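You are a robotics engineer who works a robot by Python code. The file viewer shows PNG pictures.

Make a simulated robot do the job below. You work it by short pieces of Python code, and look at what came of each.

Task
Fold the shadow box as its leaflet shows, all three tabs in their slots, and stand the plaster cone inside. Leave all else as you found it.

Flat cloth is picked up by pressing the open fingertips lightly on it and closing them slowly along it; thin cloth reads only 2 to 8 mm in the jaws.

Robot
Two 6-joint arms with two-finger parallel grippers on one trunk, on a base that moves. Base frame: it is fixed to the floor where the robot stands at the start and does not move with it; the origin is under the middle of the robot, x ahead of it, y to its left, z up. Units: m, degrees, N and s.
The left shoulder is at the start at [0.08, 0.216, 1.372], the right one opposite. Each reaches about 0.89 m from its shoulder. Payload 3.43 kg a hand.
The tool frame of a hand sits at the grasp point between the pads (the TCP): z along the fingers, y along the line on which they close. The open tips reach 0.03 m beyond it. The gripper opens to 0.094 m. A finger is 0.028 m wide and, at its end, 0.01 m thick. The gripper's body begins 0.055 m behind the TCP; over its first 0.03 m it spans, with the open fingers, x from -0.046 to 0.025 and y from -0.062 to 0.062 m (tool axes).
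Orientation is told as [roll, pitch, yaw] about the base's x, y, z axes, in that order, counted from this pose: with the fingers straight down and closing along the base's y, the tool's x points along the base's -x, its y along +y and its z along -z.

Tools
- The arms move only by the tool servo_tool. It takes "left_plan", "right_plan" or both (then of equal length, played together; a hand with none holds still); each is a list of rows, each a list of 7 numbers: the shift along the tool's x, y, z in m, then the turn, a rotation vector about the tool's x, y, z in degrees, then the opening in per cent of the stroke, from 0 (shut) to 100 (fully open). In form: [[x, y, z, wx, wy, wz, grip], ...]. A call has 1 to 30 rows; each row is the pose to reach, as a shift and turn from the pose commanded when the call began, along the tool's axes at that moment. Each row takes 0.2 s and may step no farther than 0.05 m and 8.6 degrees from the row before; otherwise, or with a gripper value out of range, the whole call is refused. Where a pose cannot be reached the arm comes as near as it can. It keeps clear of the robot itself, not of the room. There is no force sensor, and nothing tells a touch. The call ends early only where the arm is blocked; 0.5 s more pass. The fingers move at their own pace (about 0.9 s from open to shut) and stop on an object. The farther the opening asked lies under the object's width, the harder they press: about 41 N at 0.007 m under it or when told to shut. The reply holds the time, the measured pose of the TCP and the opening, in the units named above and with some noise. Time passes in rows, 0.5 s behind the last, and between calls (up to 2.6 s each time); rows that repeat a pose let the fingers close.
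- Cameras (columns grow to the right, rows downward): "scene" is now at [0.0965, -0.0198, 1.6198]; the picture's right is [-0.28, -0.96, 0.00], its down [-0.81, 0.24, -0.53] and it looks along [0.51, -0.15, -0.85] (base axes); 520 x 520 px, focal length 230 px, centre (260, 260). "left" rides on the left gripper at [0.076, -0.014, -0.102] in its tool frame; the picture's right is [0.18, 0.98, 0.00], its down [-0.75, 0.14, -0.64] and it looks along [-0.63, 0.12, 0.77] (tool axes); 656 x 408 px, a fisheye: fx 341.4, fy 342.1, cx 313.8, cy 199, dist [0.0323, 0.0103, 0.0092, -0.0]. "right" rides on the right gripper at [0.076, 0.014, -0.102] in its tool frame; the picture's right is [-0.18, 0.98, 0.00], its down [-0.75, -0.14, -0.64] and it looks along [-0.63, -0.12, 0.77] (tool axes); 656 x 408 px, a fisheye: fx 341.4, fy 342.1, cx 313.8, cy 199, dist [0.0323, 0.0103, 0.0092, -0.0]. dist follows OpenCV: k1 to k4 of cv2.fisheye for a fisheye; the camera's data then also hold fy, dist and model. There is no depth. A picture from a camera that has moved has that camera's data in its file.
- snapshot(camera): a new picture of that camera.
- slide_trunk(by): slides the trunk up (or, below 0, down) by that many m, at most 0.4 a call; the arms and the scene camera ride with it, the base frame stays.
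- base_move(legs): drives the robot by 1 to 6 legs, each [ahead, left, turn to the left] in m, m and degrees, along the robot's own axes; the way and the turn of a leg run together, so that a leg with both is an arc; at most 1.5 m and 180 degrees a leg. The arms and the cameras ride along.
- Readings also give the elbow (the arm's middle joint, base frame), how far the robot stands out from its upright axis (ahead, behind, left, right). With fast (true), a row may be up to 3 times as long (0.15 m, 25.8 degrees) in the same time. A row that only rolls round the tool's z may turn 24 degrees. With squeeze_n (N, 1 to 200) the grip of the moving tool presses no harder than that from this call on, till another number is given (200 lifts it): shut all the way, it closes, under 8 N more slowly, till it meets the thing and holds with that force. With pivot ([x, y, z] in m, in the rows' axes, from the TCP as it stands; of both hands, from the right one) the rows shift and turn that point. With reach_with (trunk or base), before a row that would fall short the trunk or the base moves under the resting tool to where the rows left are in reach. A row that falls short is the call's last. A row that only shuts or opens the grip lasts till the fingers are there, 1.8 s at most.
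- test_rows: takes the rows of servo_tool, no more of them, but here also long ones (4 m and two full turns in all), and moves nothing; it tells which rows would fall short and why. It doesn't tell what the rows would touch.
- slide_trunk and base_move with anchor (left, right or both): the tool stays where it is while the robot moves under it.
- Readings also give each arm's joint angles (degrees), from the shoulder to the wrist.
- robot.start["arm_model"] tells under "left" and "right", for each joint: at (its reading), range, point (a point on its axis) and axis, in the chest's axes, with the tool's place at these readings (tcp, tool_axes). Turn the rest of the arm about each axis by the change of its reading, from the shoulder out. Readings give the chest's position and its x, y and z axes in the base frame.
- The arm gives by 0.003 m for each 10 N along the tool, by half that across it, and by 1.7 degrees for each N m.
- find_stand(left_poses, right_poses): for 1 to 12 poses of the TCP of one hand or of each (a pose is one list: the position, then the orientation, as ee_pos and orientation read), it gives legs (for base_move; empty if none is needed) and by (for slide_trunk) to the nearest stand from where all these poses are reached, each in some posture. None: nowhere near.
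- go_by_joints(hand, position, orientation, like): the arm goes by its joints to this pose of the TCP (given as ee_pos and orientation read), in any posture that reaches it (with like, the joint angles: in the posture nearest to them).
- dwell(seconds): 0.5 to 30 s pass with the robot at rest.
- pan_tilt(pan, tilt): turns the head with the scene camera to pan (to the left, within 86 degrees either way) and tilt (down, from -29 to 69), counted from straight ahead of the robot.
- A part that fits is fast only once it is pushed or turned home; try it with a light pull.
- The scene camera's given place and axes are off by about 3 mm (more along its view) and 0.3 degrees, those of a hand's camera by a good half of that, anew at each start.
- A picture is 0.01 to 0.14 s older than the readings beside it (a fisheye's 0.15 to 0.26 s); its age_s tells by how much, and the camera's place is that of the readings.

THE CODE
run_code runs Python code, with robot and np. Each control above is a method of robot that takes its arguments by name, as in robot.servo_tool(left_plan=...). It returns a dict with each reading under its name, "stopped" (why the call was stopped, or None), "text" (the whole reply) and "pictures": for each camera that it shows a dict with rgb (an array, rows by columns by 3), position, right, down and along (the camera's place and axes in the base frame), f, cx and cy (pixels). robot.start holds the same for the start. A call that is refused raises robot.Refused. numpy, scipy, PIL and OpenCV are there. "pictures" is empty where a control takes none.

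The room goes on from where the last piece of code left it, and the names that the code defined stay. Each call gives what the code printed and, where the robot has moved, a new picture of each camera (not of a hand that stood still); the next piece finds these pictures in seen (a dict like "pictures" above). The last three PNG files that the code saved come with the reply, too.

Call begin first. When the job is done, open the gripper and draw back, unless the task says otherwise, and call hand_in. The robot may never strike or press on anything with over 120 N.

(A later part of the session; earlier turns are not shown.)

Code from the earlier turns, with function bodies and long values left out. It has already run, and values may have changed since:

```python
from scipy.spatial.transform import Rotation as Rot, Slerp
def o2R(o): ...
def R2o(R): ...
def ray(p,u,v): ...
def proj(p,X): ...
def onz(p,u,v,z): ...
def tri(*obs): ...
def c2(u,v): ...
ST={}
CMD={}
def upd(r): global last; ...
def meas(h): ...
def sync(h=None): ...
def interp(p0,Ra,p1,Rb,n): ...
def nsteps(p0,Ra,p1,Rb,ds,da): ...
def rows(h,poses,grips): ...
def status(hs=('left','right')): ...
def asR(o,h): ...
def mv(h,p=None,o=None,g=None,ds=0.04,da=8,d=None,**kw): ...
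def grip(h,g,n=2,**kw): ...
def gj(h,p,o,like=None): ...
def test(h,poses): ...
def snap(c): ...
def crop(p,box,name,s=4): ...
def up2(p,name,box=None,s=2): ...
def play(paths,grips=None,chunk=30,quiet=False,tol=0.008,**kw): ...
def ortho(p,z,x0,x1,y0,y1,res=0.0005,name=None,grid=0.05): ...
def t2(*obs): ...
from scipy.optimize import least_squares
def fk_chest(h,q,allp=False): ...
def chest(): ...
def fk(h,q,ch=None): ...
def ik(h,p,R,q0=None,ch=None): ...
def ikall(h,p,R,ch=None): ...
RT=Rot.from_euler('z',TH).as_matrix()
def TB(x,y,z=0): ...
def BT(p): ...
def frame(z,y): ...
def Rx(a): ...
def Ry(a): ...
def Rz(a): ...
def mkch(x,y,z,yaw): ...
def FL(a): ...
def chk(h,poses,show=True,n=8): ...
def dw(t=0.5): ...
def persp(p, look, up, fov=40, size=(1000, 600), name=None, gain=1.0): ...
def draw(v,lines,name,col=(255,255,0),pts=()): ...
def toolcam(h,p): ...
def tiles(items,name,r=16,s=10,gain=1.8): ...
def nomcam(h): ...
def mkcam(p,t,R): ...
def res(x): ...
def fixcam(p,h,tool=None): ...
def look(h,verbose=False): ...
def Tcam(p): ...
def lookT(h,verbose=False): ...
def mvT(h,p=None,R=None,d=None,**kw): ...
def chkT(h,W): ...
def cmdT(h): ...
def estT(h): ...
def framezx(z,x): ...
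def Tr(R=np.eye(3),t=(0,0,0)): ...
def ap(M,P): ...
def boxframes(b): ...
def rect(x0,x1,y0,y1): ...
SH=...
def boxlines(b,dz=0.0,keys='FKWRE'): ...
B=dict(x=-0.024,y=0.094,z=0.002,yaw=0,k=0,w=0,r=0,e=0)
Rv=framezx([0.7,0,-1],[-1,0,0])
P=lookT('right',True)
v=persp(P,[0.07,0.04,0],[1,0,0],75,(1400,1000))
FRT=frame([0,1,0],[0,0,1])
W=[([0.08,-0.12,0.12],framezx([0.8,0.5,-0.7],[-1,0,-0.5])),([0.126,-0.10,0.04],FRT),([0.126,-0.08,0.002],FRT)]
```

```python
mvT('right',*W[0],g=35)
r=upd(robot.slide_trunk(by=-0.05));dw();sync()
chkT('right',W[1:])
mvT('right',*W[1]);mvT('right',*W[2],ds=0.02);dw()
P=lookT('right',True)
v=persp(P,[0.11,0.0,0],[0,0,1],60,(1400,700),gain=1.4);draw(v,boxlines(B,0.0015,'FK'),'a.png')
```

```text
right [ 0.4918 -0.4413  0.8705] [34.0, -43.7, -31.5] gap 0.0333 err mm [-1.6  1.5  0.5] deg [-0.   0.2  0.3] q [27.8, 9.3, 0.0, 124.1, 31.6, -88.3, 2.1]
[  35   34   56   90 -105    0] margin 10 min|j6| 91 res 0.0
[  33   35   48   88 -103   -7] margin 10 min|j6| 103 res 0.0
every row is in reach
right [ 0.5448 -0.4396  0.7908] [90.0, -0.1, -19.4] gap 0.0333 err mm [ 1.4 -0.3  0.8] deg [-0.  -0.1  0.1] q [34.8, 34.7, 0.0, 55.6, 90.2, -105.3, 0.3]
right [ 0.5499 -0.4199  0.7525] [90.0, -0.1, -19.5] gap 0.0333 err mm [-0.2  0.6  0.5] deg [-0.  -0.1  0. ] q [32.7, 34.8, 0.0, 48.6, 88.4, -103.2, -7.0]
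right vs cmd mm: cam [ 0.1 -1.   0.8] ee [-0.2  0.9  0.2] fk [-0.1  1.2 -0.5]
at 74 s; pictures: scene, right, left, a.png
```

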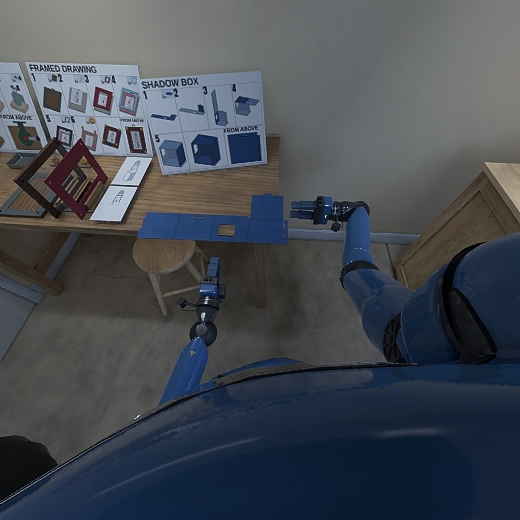

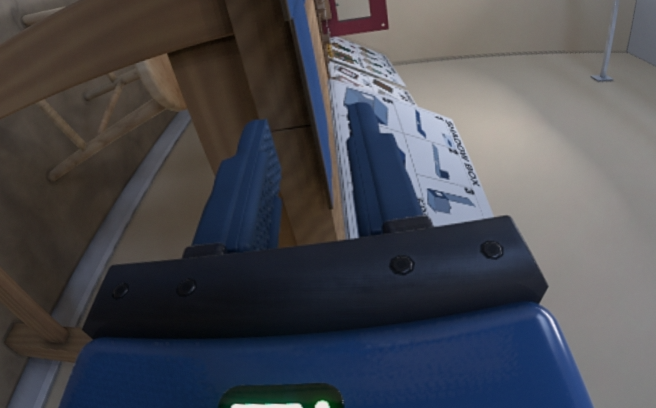

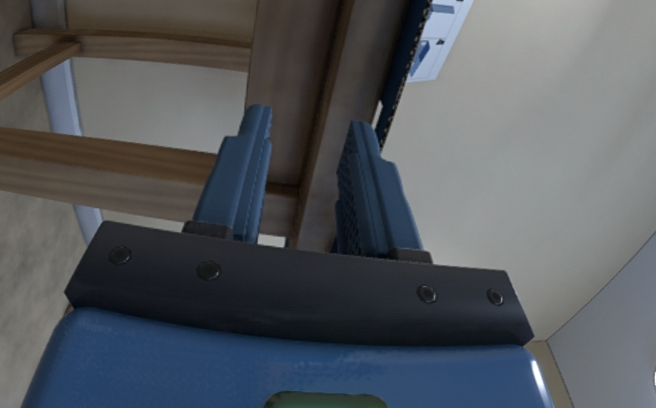

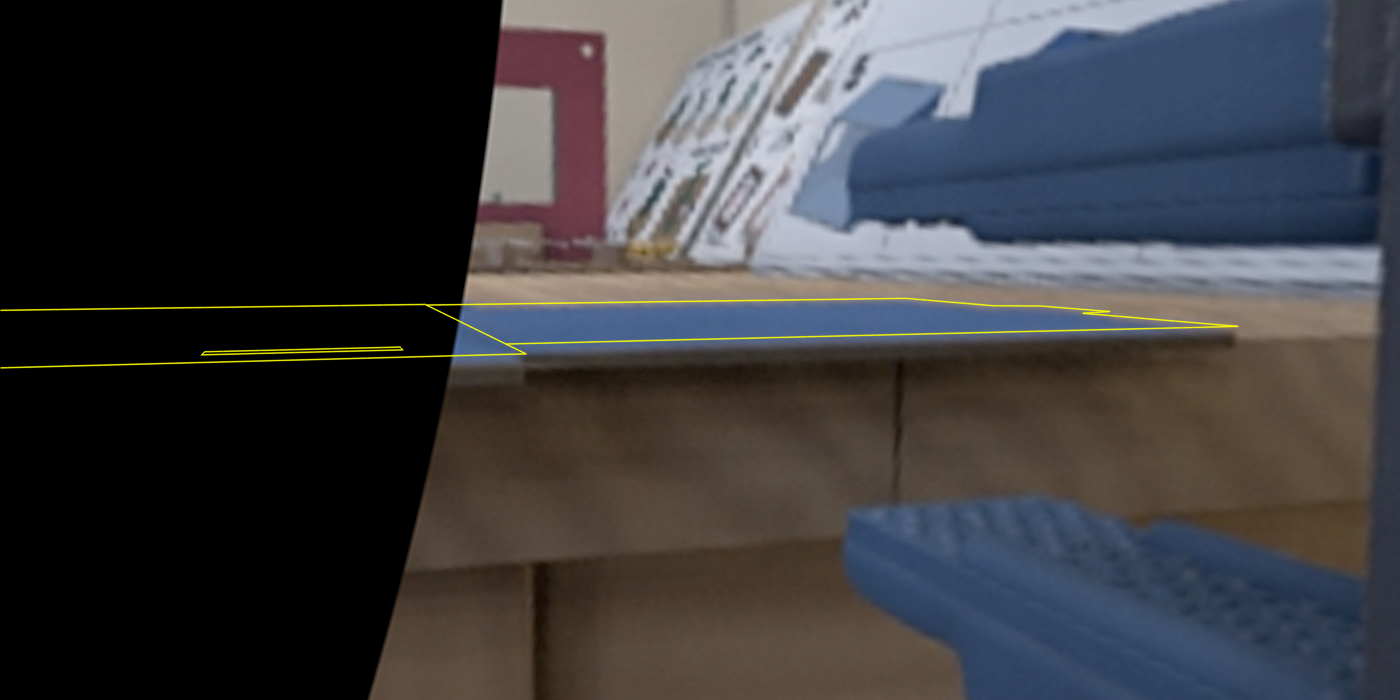

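```python
B['z']=0.0012
mvT('right',[0.126,-0.0365,0.0015],FRT,ds=0.008);dw()
grip('right',15,quiet=True);grip('right',0)
def arcT(h,piv,axis,ang,da=3,lift=(0,0,0)):
    p0,Ra=CMD[h];pv=TB(*piv);ax=RT@np.array(axis,float);ax/=np.linalg.norm(ax);n=max(1,int(np.ceil(abs(ang)/da)));out=[]
    for i in range(1,n+1):
        Q=Rot.from_rotvec(ax*np.radians(ang*i/n)).as_matrix();out.append((pv+Q@(p0-pv)+RT@np.array(lift,float)*i/n,Q@Ra))
    return out
KP=[0.076,0,0.0015]
play({'right':arcT('right',KP,[0,-1,0],30,lift=(0,0,0.0005))});KP[2]+=0.0005
B['k']=30
P=lookT('right',True)
v=persp(P,[0.09,0.0,0.02],[0,0,1],70,(1400,800),gain=1.4);draw(v,boxlines(B,0.0015,'FK'),'a.png')
```

```text
right [ 0.5641 -0.3784  0.7527] [89.9, -0.1, -19.5] gap 0.0333 err mm [-0.5  1.1  1.2] deg [-0.1 -0.1 -0. ] q [28.3, 32.7, 0.0, 52.2, 89.1, -98.7, -5.3]
right [ 0.5642 -0.3803  0.7529] [89.9, -0.1, -19.5] gap 0.0018 err mm [-0.4 -0.8  1.4] deg [-0.1 -0.1 -0. ] q [28.3, 32.8, 0.0, 52.0, 89.1, -98.7, -5.4]
right [ 0.5585 -0.3778  0.7787] [90.1, -29.9, -19.6] gap 0.0018 err mm [ 0.2 -0.6  1.7] deg [ 0.1  0.1 -0.1] q [28.4, 30.5, 0.0, 60.7, 90.3, -98.9, -28.6]
right vs cmd mm: cam [-0.3  0.1  2.3] ee [ 0.2 -0.6  1.7] fk [0.4 0.1 2.1]
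at 80 s; pictures: scene, right, a.png
```

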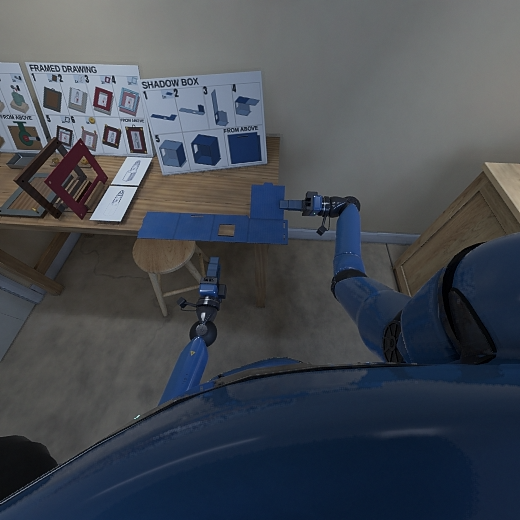

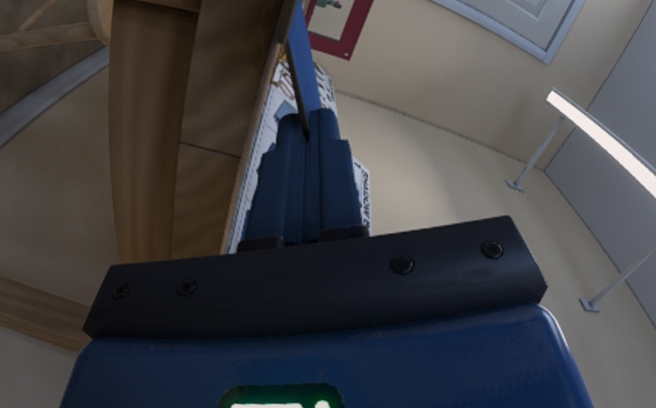

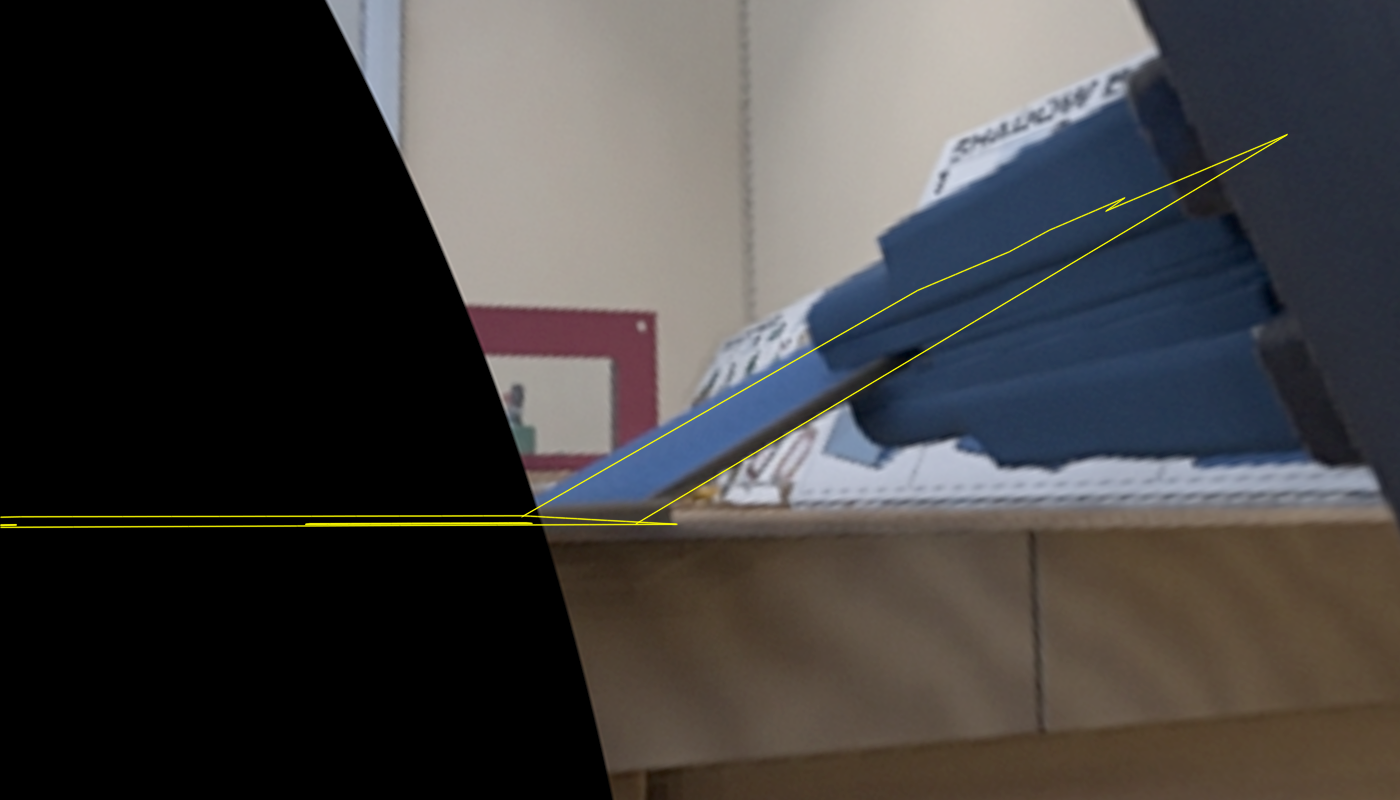

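```python
mvT('right',d=[0,0,-0.0015],quiet=True);KP[2]-=0.0015
play({'right':arcT('right',KP,[0,-1,0],60)});dw()
B['k']=90
P=lookT('right',True)
v=persp(P,[0.076,0.0,0.04],[0,0,1],70,(1200,1000),gain=1.4);draw(v,boxlines(B,0.0015,'FK'),'a.png')
# left hand as an eye
Re=framezx([1,-0.6,-0.35],[0.3,1,0])
W=[([-0.09,0.17,0.06],frame([1,-0.3,0],[0,0,1])),([-0.05,0.13,0.10],Re)]
print(cmdT('left'));chkT('left',W)
```

```text
right [ 0.5169 -0.362   0.8032] [-154.0, -89.8, -135.5] gap 0.0018 err mm [-0.6  0.8  2.7] deg [ 0.1 -0.1 -0. ] q [29.2, 22.2, 0.0, 78.2, 91.9, -99.3, -79.6]
right vs cmd mm: cam [-0.4 -0.7  1.8] ee [-0.5  0.9  2.7] fk [-0.2  0.1  2.1]
(array([-0.1007,  0.1954, -0.0481]), array([[-0.0035, -0.0018,  1.    ],
       [ 1.    ,  0.0017,  0.0035],
       [-0.0017,  1.    ,  0.0017]]))
[ -24  -13  122   34  -23 -122] margin 25 min|j6| 7 res 0.0
[ -22    4  124   31  -61 -111] margin 22 min|j6| 28 res 0.0
every row is in reach
at 85 s; pictures: scene, right, a.png
```

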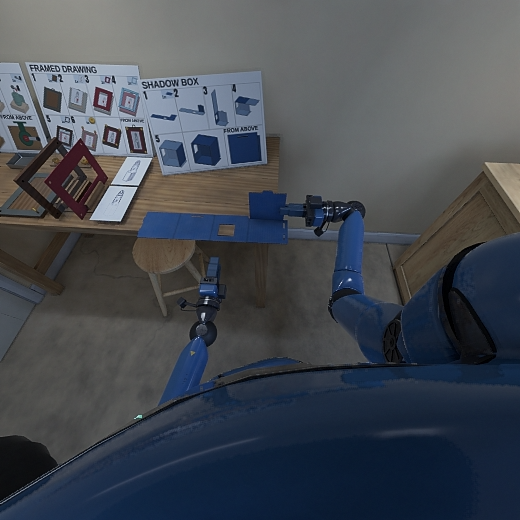

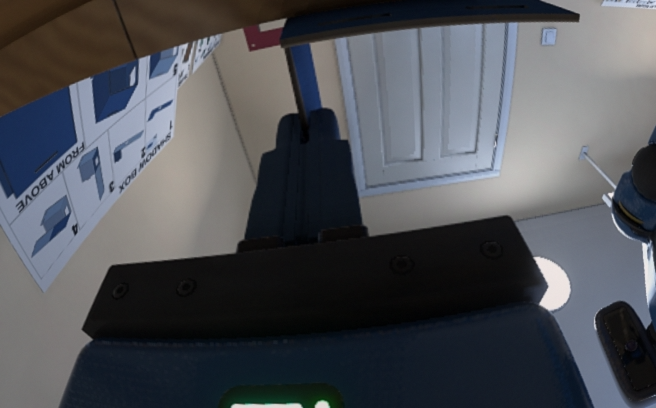

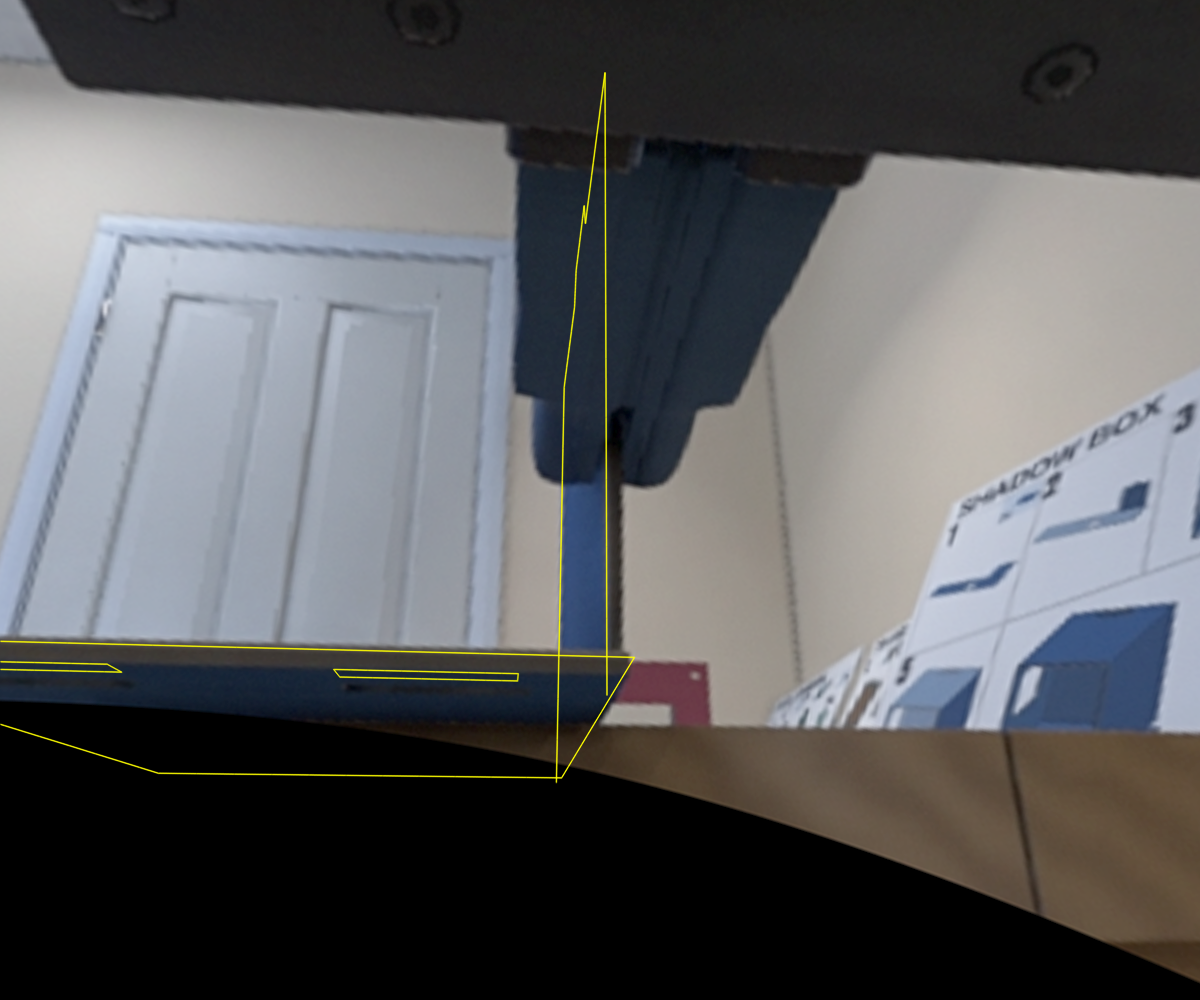

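```python
grip('right',30,quiet=True);grip('right',70);dw(1.0)
P=lookT('right',True)
v=persp(P,[0.076,0.0,0.04],[0,0,1],70,(1200,1000),gain=1.4);draw(v,boxlines(B,0.0015,'FK'),'a.png')
def onplane(p,u,v,ax,val):
    o,d=ray(p,u,v);return o+d*(val-o[ax])/d[ax]
```

```text
right [ 0.5172 -0.3626  0.801 ] [-156.3, -89.8, -133.5] gap 0.0658 err mm [-0.3  0.2  0.5] deg [ 0.1 -0.1 -0.3] q [29.2, 22.2, 0.0, 78.0, 91.9, -99.4, -79.8]
right vs cmd mm: cam [ 0.2 -0.2  0.4] ee [-0.3  0.2  0.5] fk [-0.1  0.1  0.8]
at 89 s; pictures: scene, right, a.png
```

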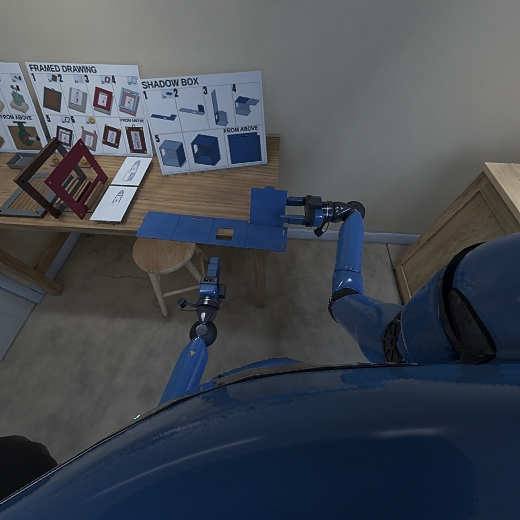

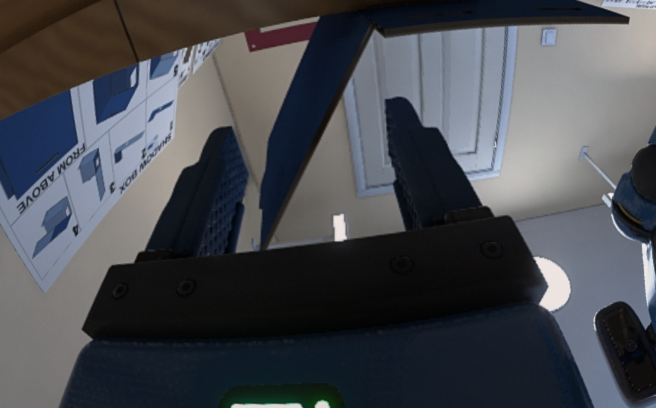

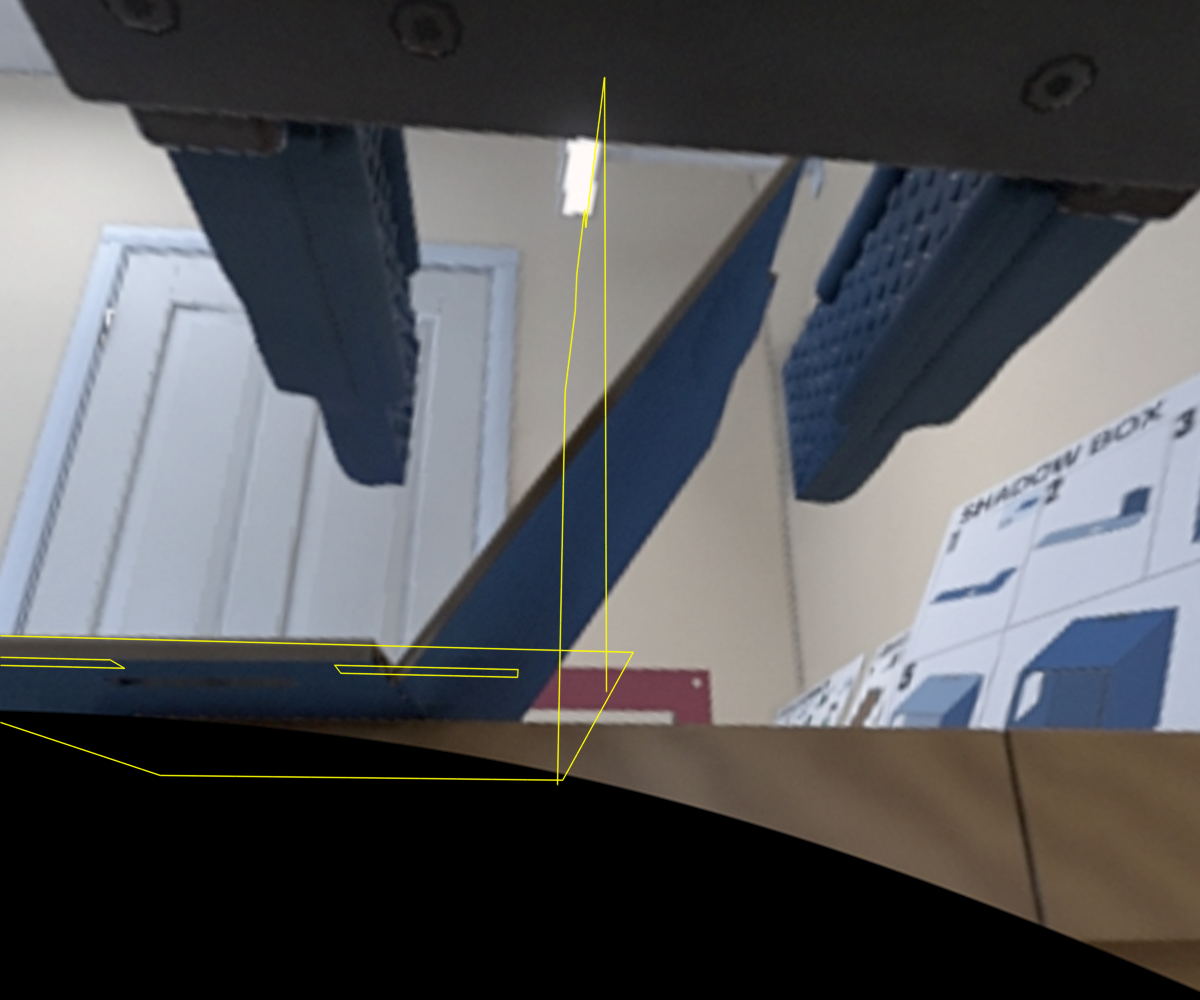

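```python
def fit(b,free,pts=(),lns=(),prior=None,verbose=True):
    # pts: (cam,key,(x,y,z),(u,v)); lns: (cam,key,(x,y,z),(x,y,z),(u,v))
    def f(x):
        bb=dict(b,**dict(zip(free,x)));M=boxframes(bb);r=[]
        for c,k,P,uv in pts:
            o,d=ray(c,*uv);X=ap(M[k],P)-o;e=X-d*(X@d);r+=list(e*1000*0.15/max(0.15,np.linalg.norm(X)))
        for c,k,P,Q,uv in lns:
            o,d=ray(c,*uv);A=ap(M[k],P);Bq=ap(M[k],Q);n=np.cross(d,Bq-A);n/=np.linalg.norm(n);r.append((A-o)@n*1000*0.15/max(0.15,np.linalg.norm(A-o)))
        for k,s in (prior or {}).items(): r.append((bb[k]-b[k])/s)
        return np.array(r)
    s=least_squares(f,[b.get(k,0) for k in free],x_scale=[0.001 if k in 'xyz' else 0.5 for k in free])
    bb=dict(b,**dict(zip(free,map(float,s.x))))
    if verbose: print({k:round(x,4) for k,x in bb.items()},'res',np.round(s.fun,1))
    return bb
S=lookT('scene')
vs=persp(S,[0.03,0.2,0],[1,0,0],55,(1400,700));draw(vs,boxlines(B,0.0015),'b.png')
B1=fit(B,['x','y','yaw','k'],pts=[(v,'F',(0.1,-0.1325,0.0015),(372,640)),(v,'K',(0.117,-0.003,-0.0015),(712,443)),(P,'F',(0,-0.1325,-0.0015),(630,22))],
  lns=[(v,'K',(0,-0.117,0),(0.1,-0.117,0),(410,654)),(v,'K',(0,-0.117,0),(0.1,-0.117,0),(790,165)),(v,'K',(0,-0.003,-0.0015),(0.1,-0.003,-0.0015),(530,707))])
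draw(v,boxlines(B1,0.0015,'FK'),'a.png');draw(vs,boxlines(B1,0.0015),'b.png')
```

```text
{'x': -0.0452, 'y': 0.1008, 'z': 0.0012, 'yaw': -3.9519, 'k': 57.1554, 'w': 0, 'r': 0, 'e': 0} res [-0.   0.2 -0.7 -0.   0.3 -0.6 -1.2 -0.6 -2.9  1.1 -0.4  0.9]
at 89 s; pictures: a.png, b.png
```

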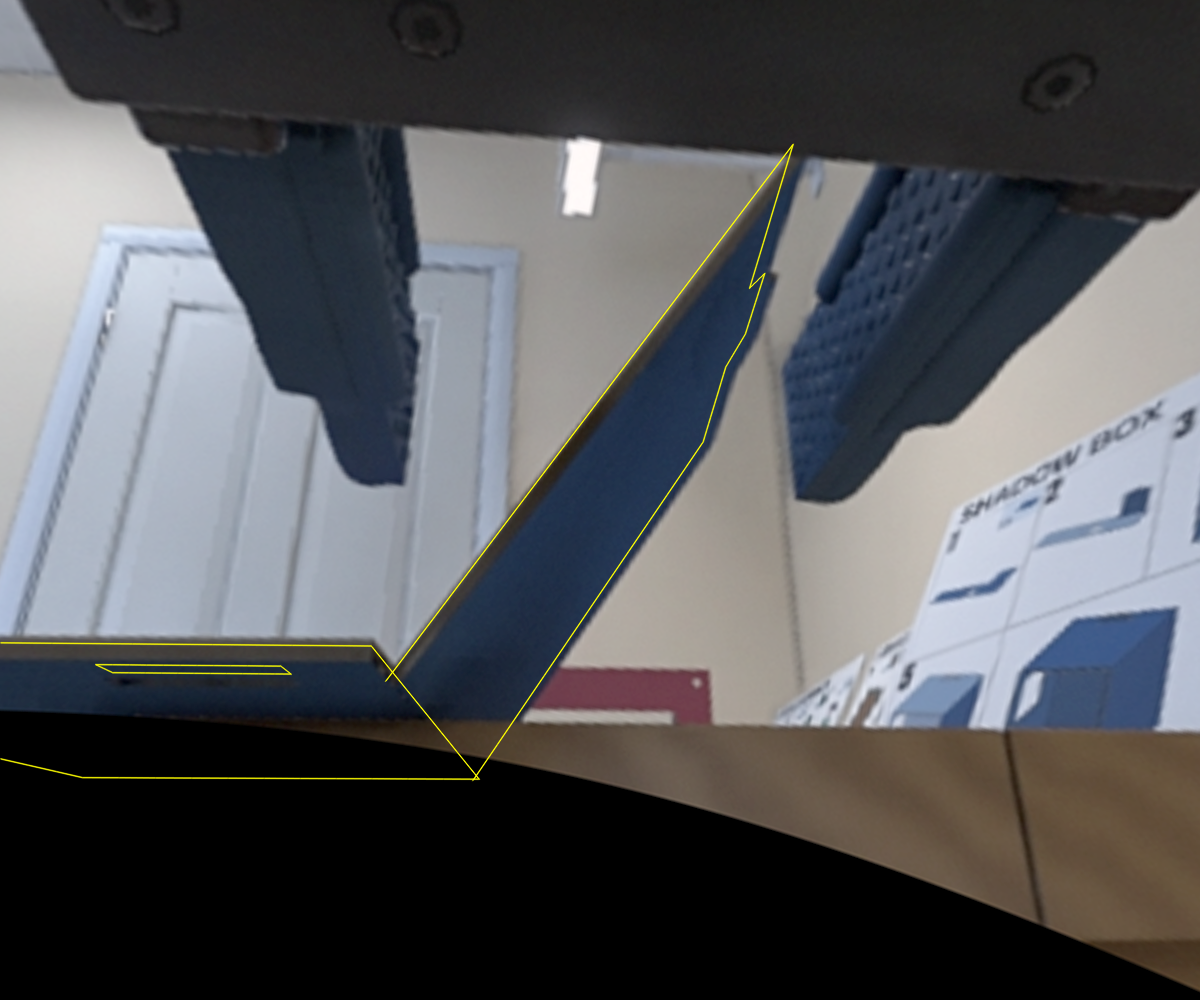

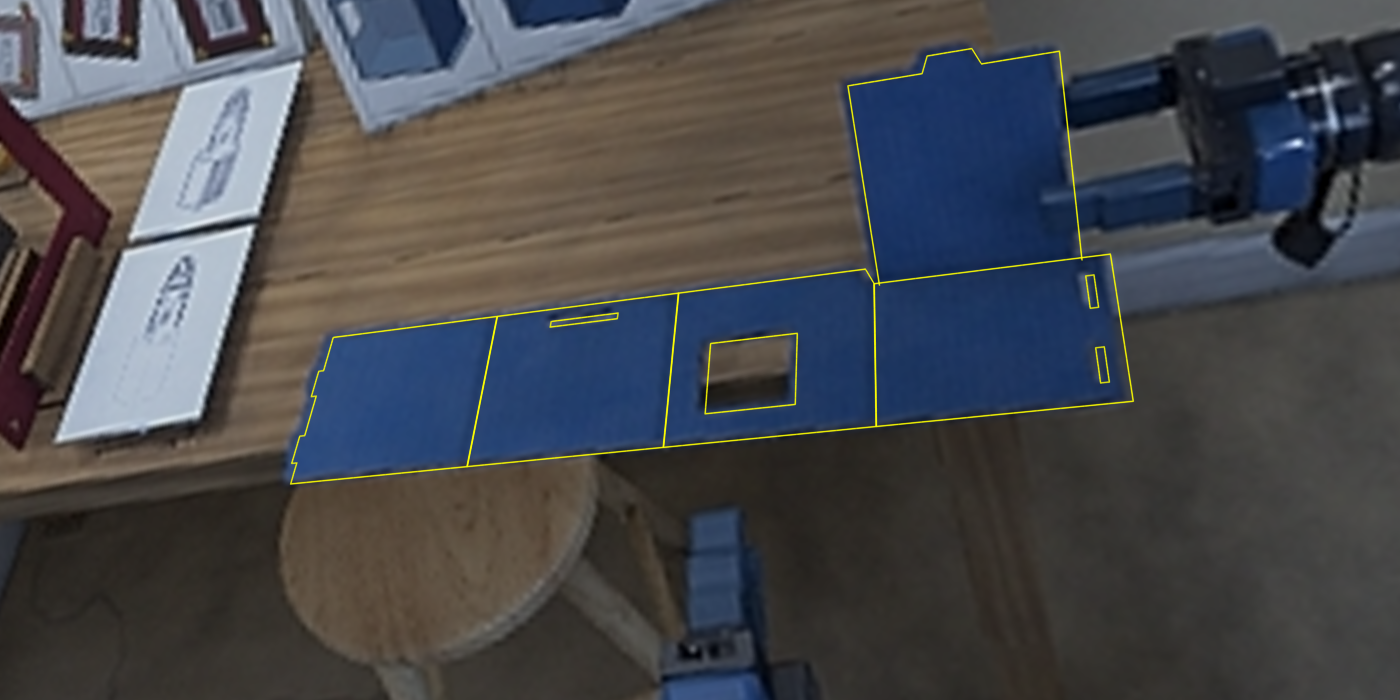

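```python
def Minv(M): return np.linalg.inv(M)
def toolM(M):  # table-frame 4x4 -> base pose
    return TB(*M[:3,3]),RT@M[:3,:3]
def cmdM(h):
    p,R=cmdT(h);return Tr(R,p)
def estM(h):
    p,R=estT(h);return Tr(R,p)
GK=Tr(FRT,[0.05,-0.130,0])
B=dict(B1)
p_,R_=toolM(boxframes(B)['K']@GK)
mv('right',p_,R_,ds=0.005,da=4);grip('right',40);dw()
P2=lookT('right',True)
v2=persp(P2,[0.07,0.0,0.04],[0,0,1],70,(1200,1000),gain=1.6);draw(v2,boxlines(B,0.0015,'FK'),'a.png')
```

```text
right [ 0.5131 -0.3623  0.7929] [90.4, -57.3, -24.0] gap 0.0658 err mm [-0.8  0.4 -0.3] deg [ 0.1 -0.2 -0.2] q [29.6, 19.2, 0.0, 81.0, 91.4, -95.9, -46.9]
right [ 0.5133 -0.3627  0.794 ] [90.5, -57.3, -24.0] gap 0.038 err mm [-0.6 -0.   0.8] deg [ 0.2 -0.2 -0.1] q [29.6, 19.2, 0.0, 81.1, 91.4, -95.9, -46.8]
right vs cmd mm: cam [-0.3 -0.2  1.6] ee [-0.6 -0.   0.8] fk [0.  0.3 0.5]
at 93 s; pictures: scene, right, a.png
```

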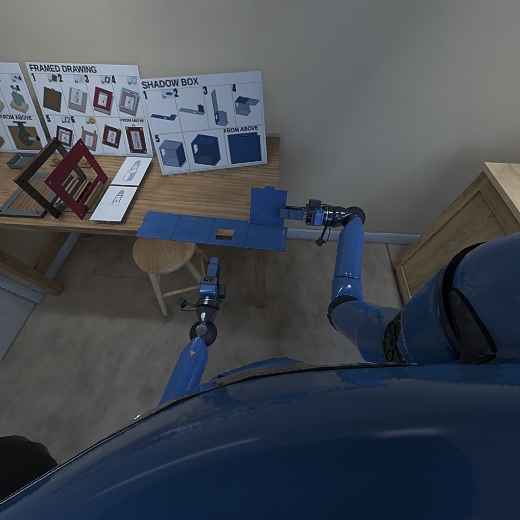

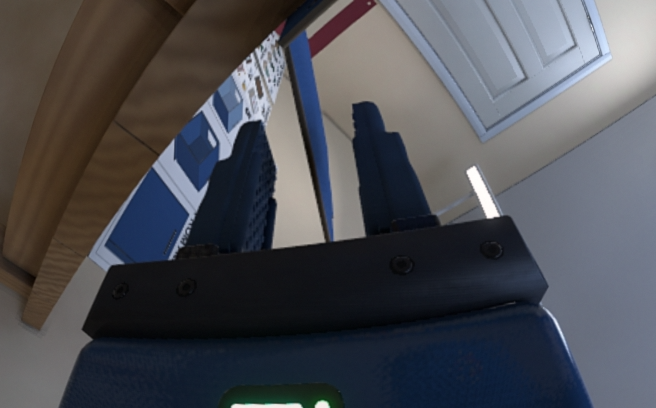

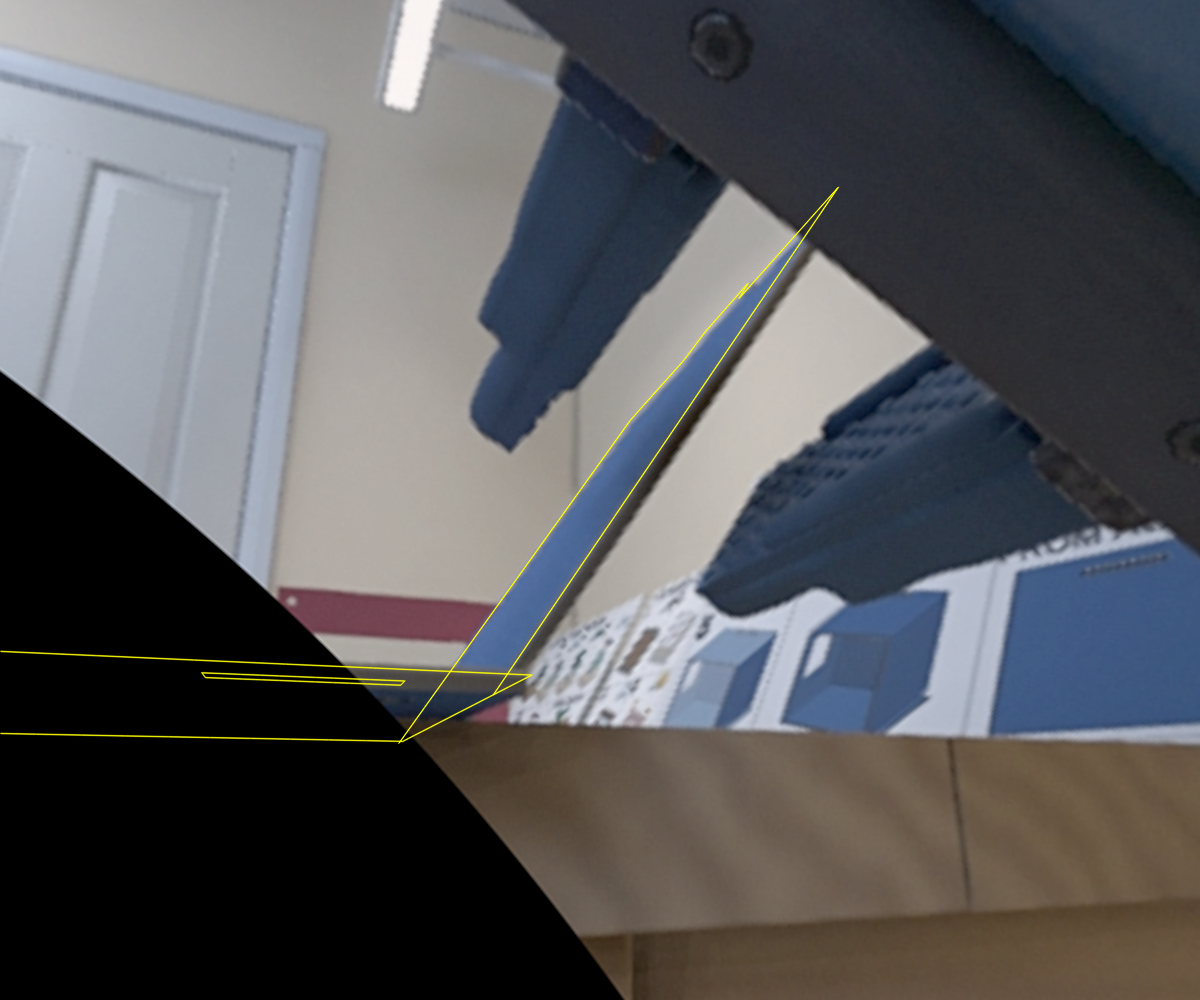

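```python
grip('right',12,quiet=True);grip('right',0);dw()
B['z']=0.0016
def holdpath(h,key,G,b0,b1,n):
    out=[]
    for i in range(1,n+1):
        b={k:b0.get(k,0)+(b1.get(k,0)-b0.get(k,0))*i/n for k in set(b0)|set(b1)};out.append(toolM(boxframes(b)[key]@G))
    return out
GKc=Minv(boxframes(B)['K'])@cmdM('right')   # commanded tool in flap frame
Bn=dict(B,x=-0.024,y=0.094,yaw=0)
play({'right':holdpath('right','K',GKc,B,Bn,8)});B=Bn
F1T=frame([1,0,0],[0,0,1])
W=[([-0.085,0.185,0.002],F1T),([-0.038,0.185,0.002],F1T),([-0.038,0.094+0.091*np.cos(np.radians(60)),0.091*np.sin(np.radians(60))],Rx(60)@F1T),([-0.038,0.094+0.091*np.cos(np.radians(123)),0.091*np.sin(np.radians(123))],Rx(123)@F1T)]
chkT('left',W)
```

```text
right [ 0.5135 -0.3627  0.7936] [90.6, -57.1, -24.0] gap 0.0017 err mm [-0.4 -0.   0.4] deg [ 0.3 -0.1 -0. ] q [29.6, 19.3, 0.0, 80.9, 91.4, -95.9, -46.8]
right [ 0.5425 -0.372   0.7939] [90.6, -57.1, -20.0] gap 0.0017 err mm [-0.7 -0.6  0.7] deg [ 0.3 -0.1  0. ] q [28.7, 27.0, 0.0, 68.9, 91.3, -99.1, -51.1]
[-33 -14 112 -58 -16 -33] margin 35 min|j6| 13 res 0.0
[-31  -6 106 -52 -15 -39] margin 36 min|j6| 15 res 0.0
[ -39   -3  116  -42  -30 -112] margin 31 min|j6| 17 res 0.0
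[ -53    4  108  -61  -39 -159] margin 13 min|j6| 31 res 0.0
every row is in reach
at 97 s; pictures: scene, right
```

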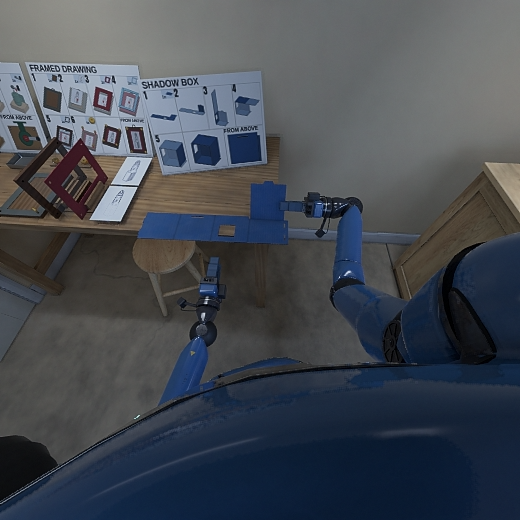

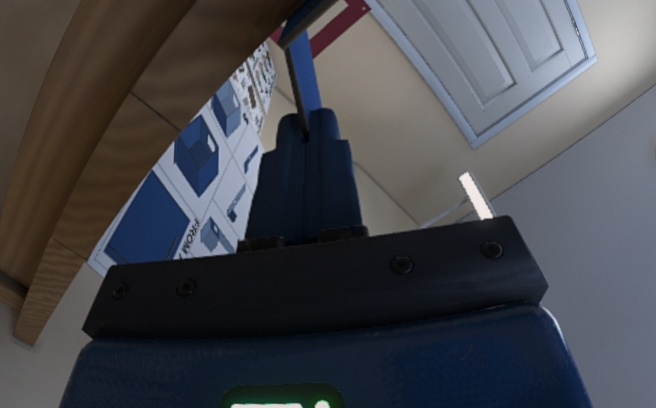

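```python
mvT('left',[-0.085,0.185,0.045],F1T,ds=0.02);dw()
Pa=lookT('left',True)
va=persp(Pa,[0.02,0.13,0.0],[0,0,1],70,(1400,700),gain=1.4);draw(va,boxlines(B,0.0015),'a.png')
mvT('left',*W[0],ds=0.02);mvT('left',*W[1],ds=0.008);dw()
Pb=lookT('left',True)
vb=persp(Pb,[-0.024,0.19,0.0],[0,0,1],70,(1400,700),gain=1.4);draw(vb,boxlines(B,0.0015),'b.png')
```

```text
left [ 0.4395 -0.1013  0.7939] [90.1, -0.1, -109.3] gap 0.0327 err mm [-0.1 -1.1 -1.1] deg [-0.1 -0.1  0.2] q [-33.3, -12.8, 0.0, 119.0, -41.8, -21.3, -50.1]
left vs cmd mm: cam [ 0.6  0.2 -2.8] ee [-0.2 -0.9 -1.3] fk [ 0.9 -1.6 -1.5]
left [ 0.4397 -0.0998  0.7511] [90.2, -0.1, -109.3] gap 0.0327 err mm [ 0.1  0.4 -0.9] deg [-0.2 -0.2  0.2] q [-33.1, -13.7, 0.0, 111.9, -60.0, -16.0, -31.0]
left [ 0.4833 -0.1171  0.7515] [90.2, -0.1, -109.3] gap 0.0327 err mm [-0.6 -1.2 -0.5] deg [-0.2 -0.2  0.2] q [-31.2, -6.5, 0.0, 105.4, -53.9, -14.8, -36.9]
left vs cmd mm: cam [ 1.   1.7 -2.4] ee [-0.9 -1.2 -0.3] fk [-0.7 -0.8 -1.2]
at 102 s; pictures: scene, left, a.png, b.png
```

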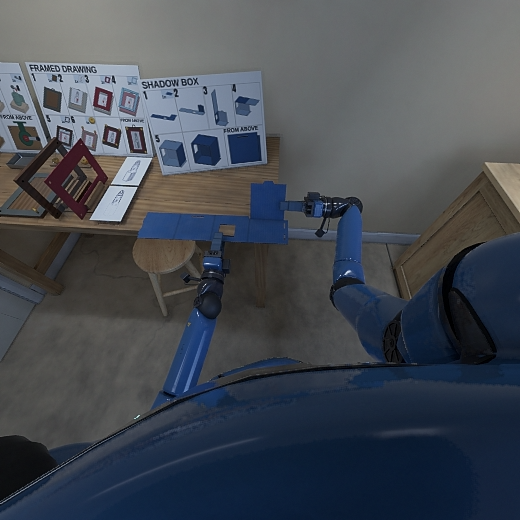

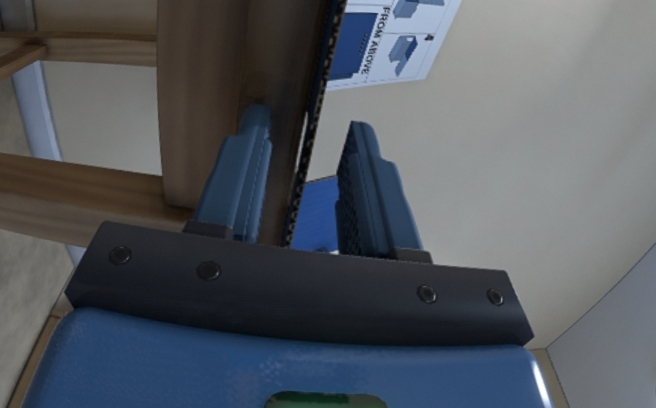

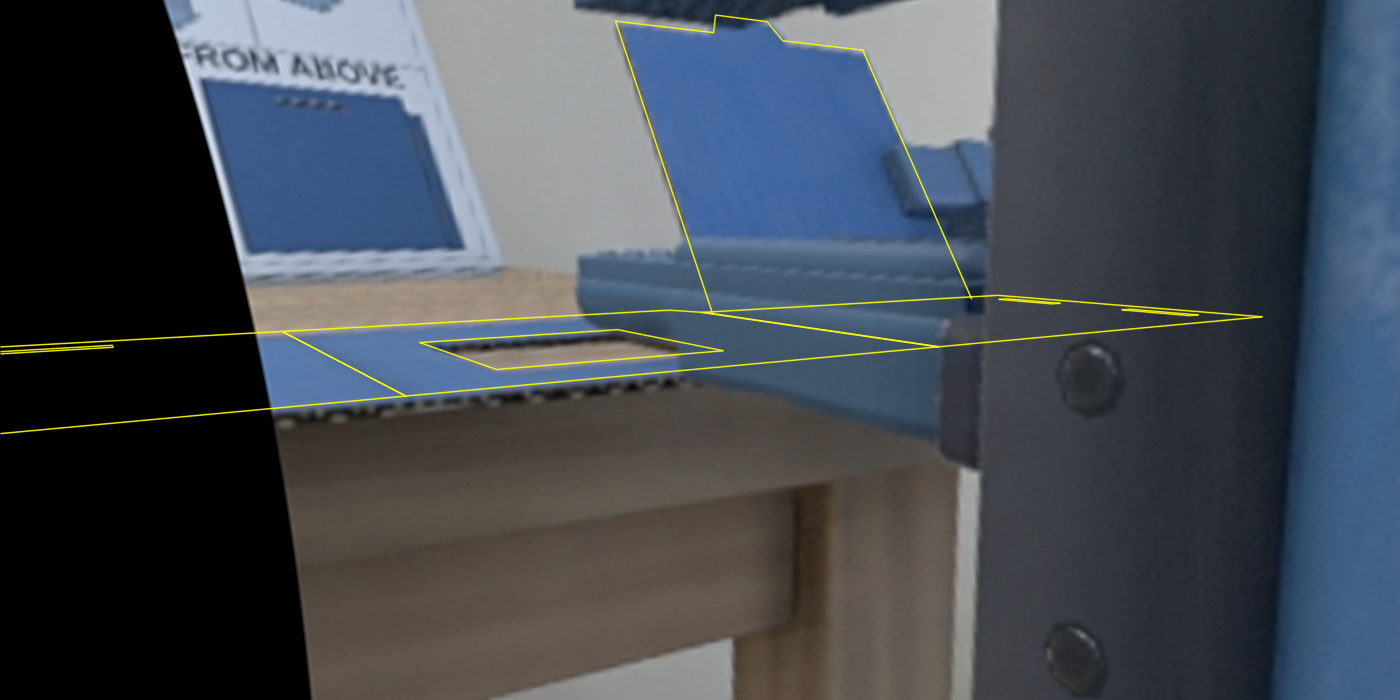

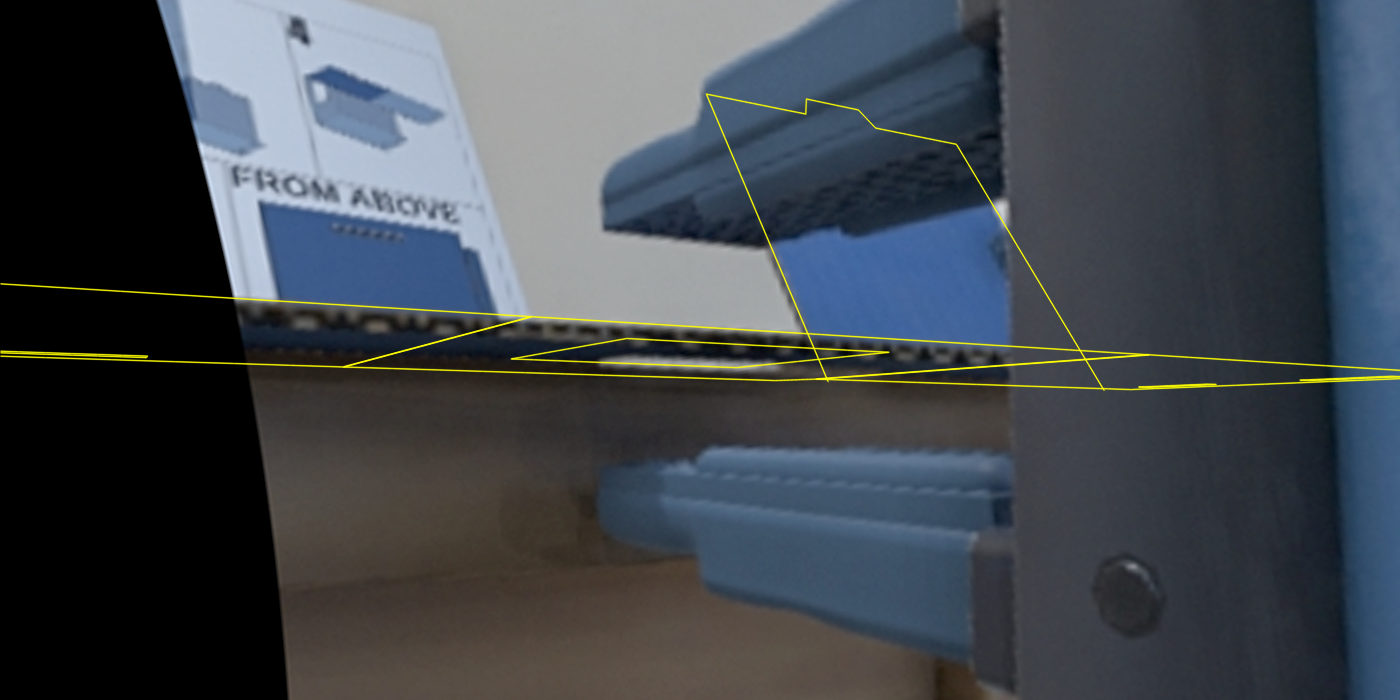

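```python
grip('left',12,quiet=True);grip('left',0)
GWc=Minv(boxframes(B)['W'])@cmdM('left')
grip('right',7)
Bn=dict(B,k=1.0)
play({'right':holdpath('right','K',GKc,B,Bn,14)});B=Bn;dw()
P=lookT('right',True)
v=persp(P,[0.09,0.0,0.0],[0,0,1],60,(1400,700),gain=1.4);draw(v,boxlines(B,0.0015,'FK'),'a.png')
```

```text
left [ 0.4829 -0.1171  0.7518] [90.2, -0.1, -109.3] gap 0.0017 err mm [-1.  -1.2 -0.2] deg [-0.2 -0.2  0.2] q [-31.3, -6.5, 0.0, 105.4, -54.1, -14.8, -36.8]
right [ 0.5429 -0.3714  0.7937] [90.7, -57.2, -19.9] gap 0.0077 err mm [-0.3 -0.   0.5] deg [ 0.3 -0.2  0.2] q [28.7, 27.0, 0.0, 68.9, 91.2, -99.0, -51.2]
right [ 0.5651 -0.3778  0.7538] [90.4, -1.1, -19.6] gap 0.0077 err mm [0.7 1.1 1.6] deg [ 0.3 -0.2 -0.1] q [28.2, 32.7, 0.0, 52.0, 89.6, -98.6, -6.4]
right vs cmd mm: cam [-0.4 -0.4  2.2] ee [0.7 1.1 1.7] fk [0.5 0.5 0. ]
at 109 s; pictures: scene, right, left, a.png
```

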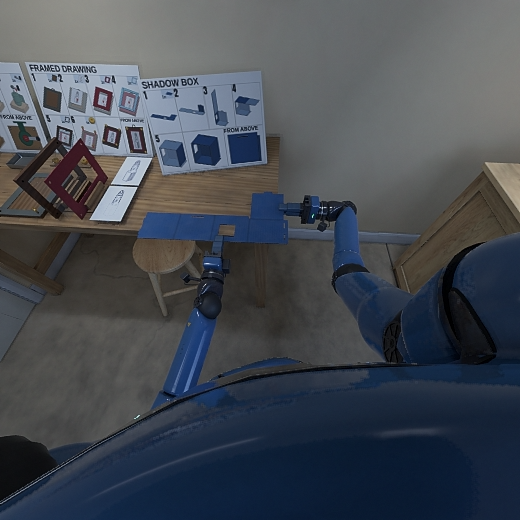

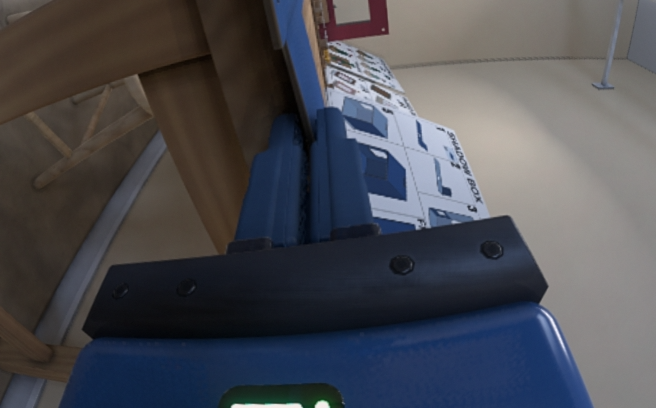

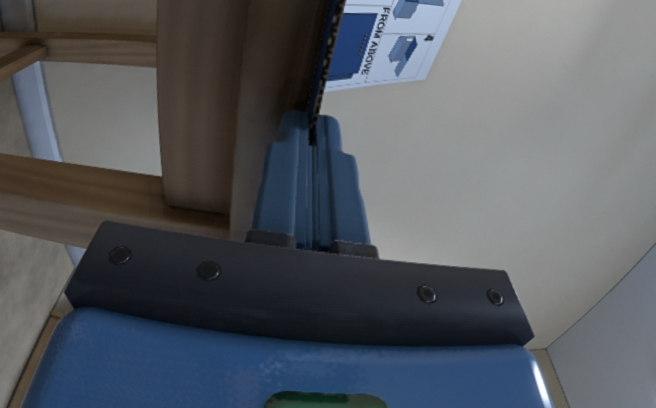

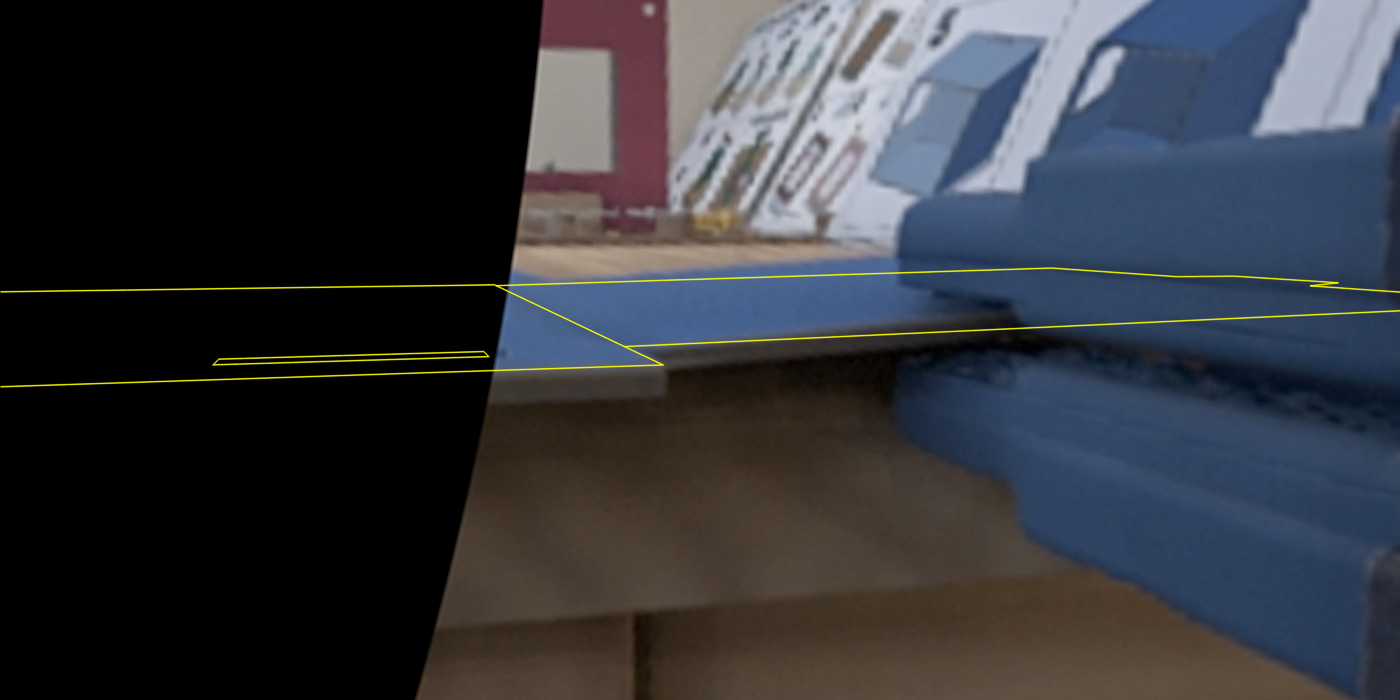

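```python
mvT('right',d=[0,0,-0.002],quiet=True)
Bn=dict(B,w=90)
play({'left':holdpath('left','W',GWc,B,Bn,28)});B=Bn;dw()
def scn(name='b.png',at=(0.03,0.08,0.08),fov=45):
    S=lookT('scene');vs=persp(S,at,[1,0,0],fov,(1000,900),gain=1.2);draw(vs,boxlines(B,0),name);return vs
Pb=lookT('left',True)
vb=persp(Pb,[0.0,0.08,0.06],[0,0,1],90,(1200,1000),gain=1.4);draw(vb,boxlines(B,0.0),'a.png');vs=scn()
```

```text
left [ 0.4532 -0.2034  0.8416] [-167.0, 89.8, -6.4] gap 0.0017 err mm [-0.2 -1.3 -1. ] deg [-0.  -0.2  0.1] q [-46.0, 0.9, 0.0, 114.1, -50.1, -35.7, -136.0]
left vs cmd mm: cam [ 1.5  1.8 -1.6] ee [-0.2 -1.3 -1. ] fk [ 0.8 -0.  -0.6]
at 116 s; pictures: scene, left, a.png, b.png
```

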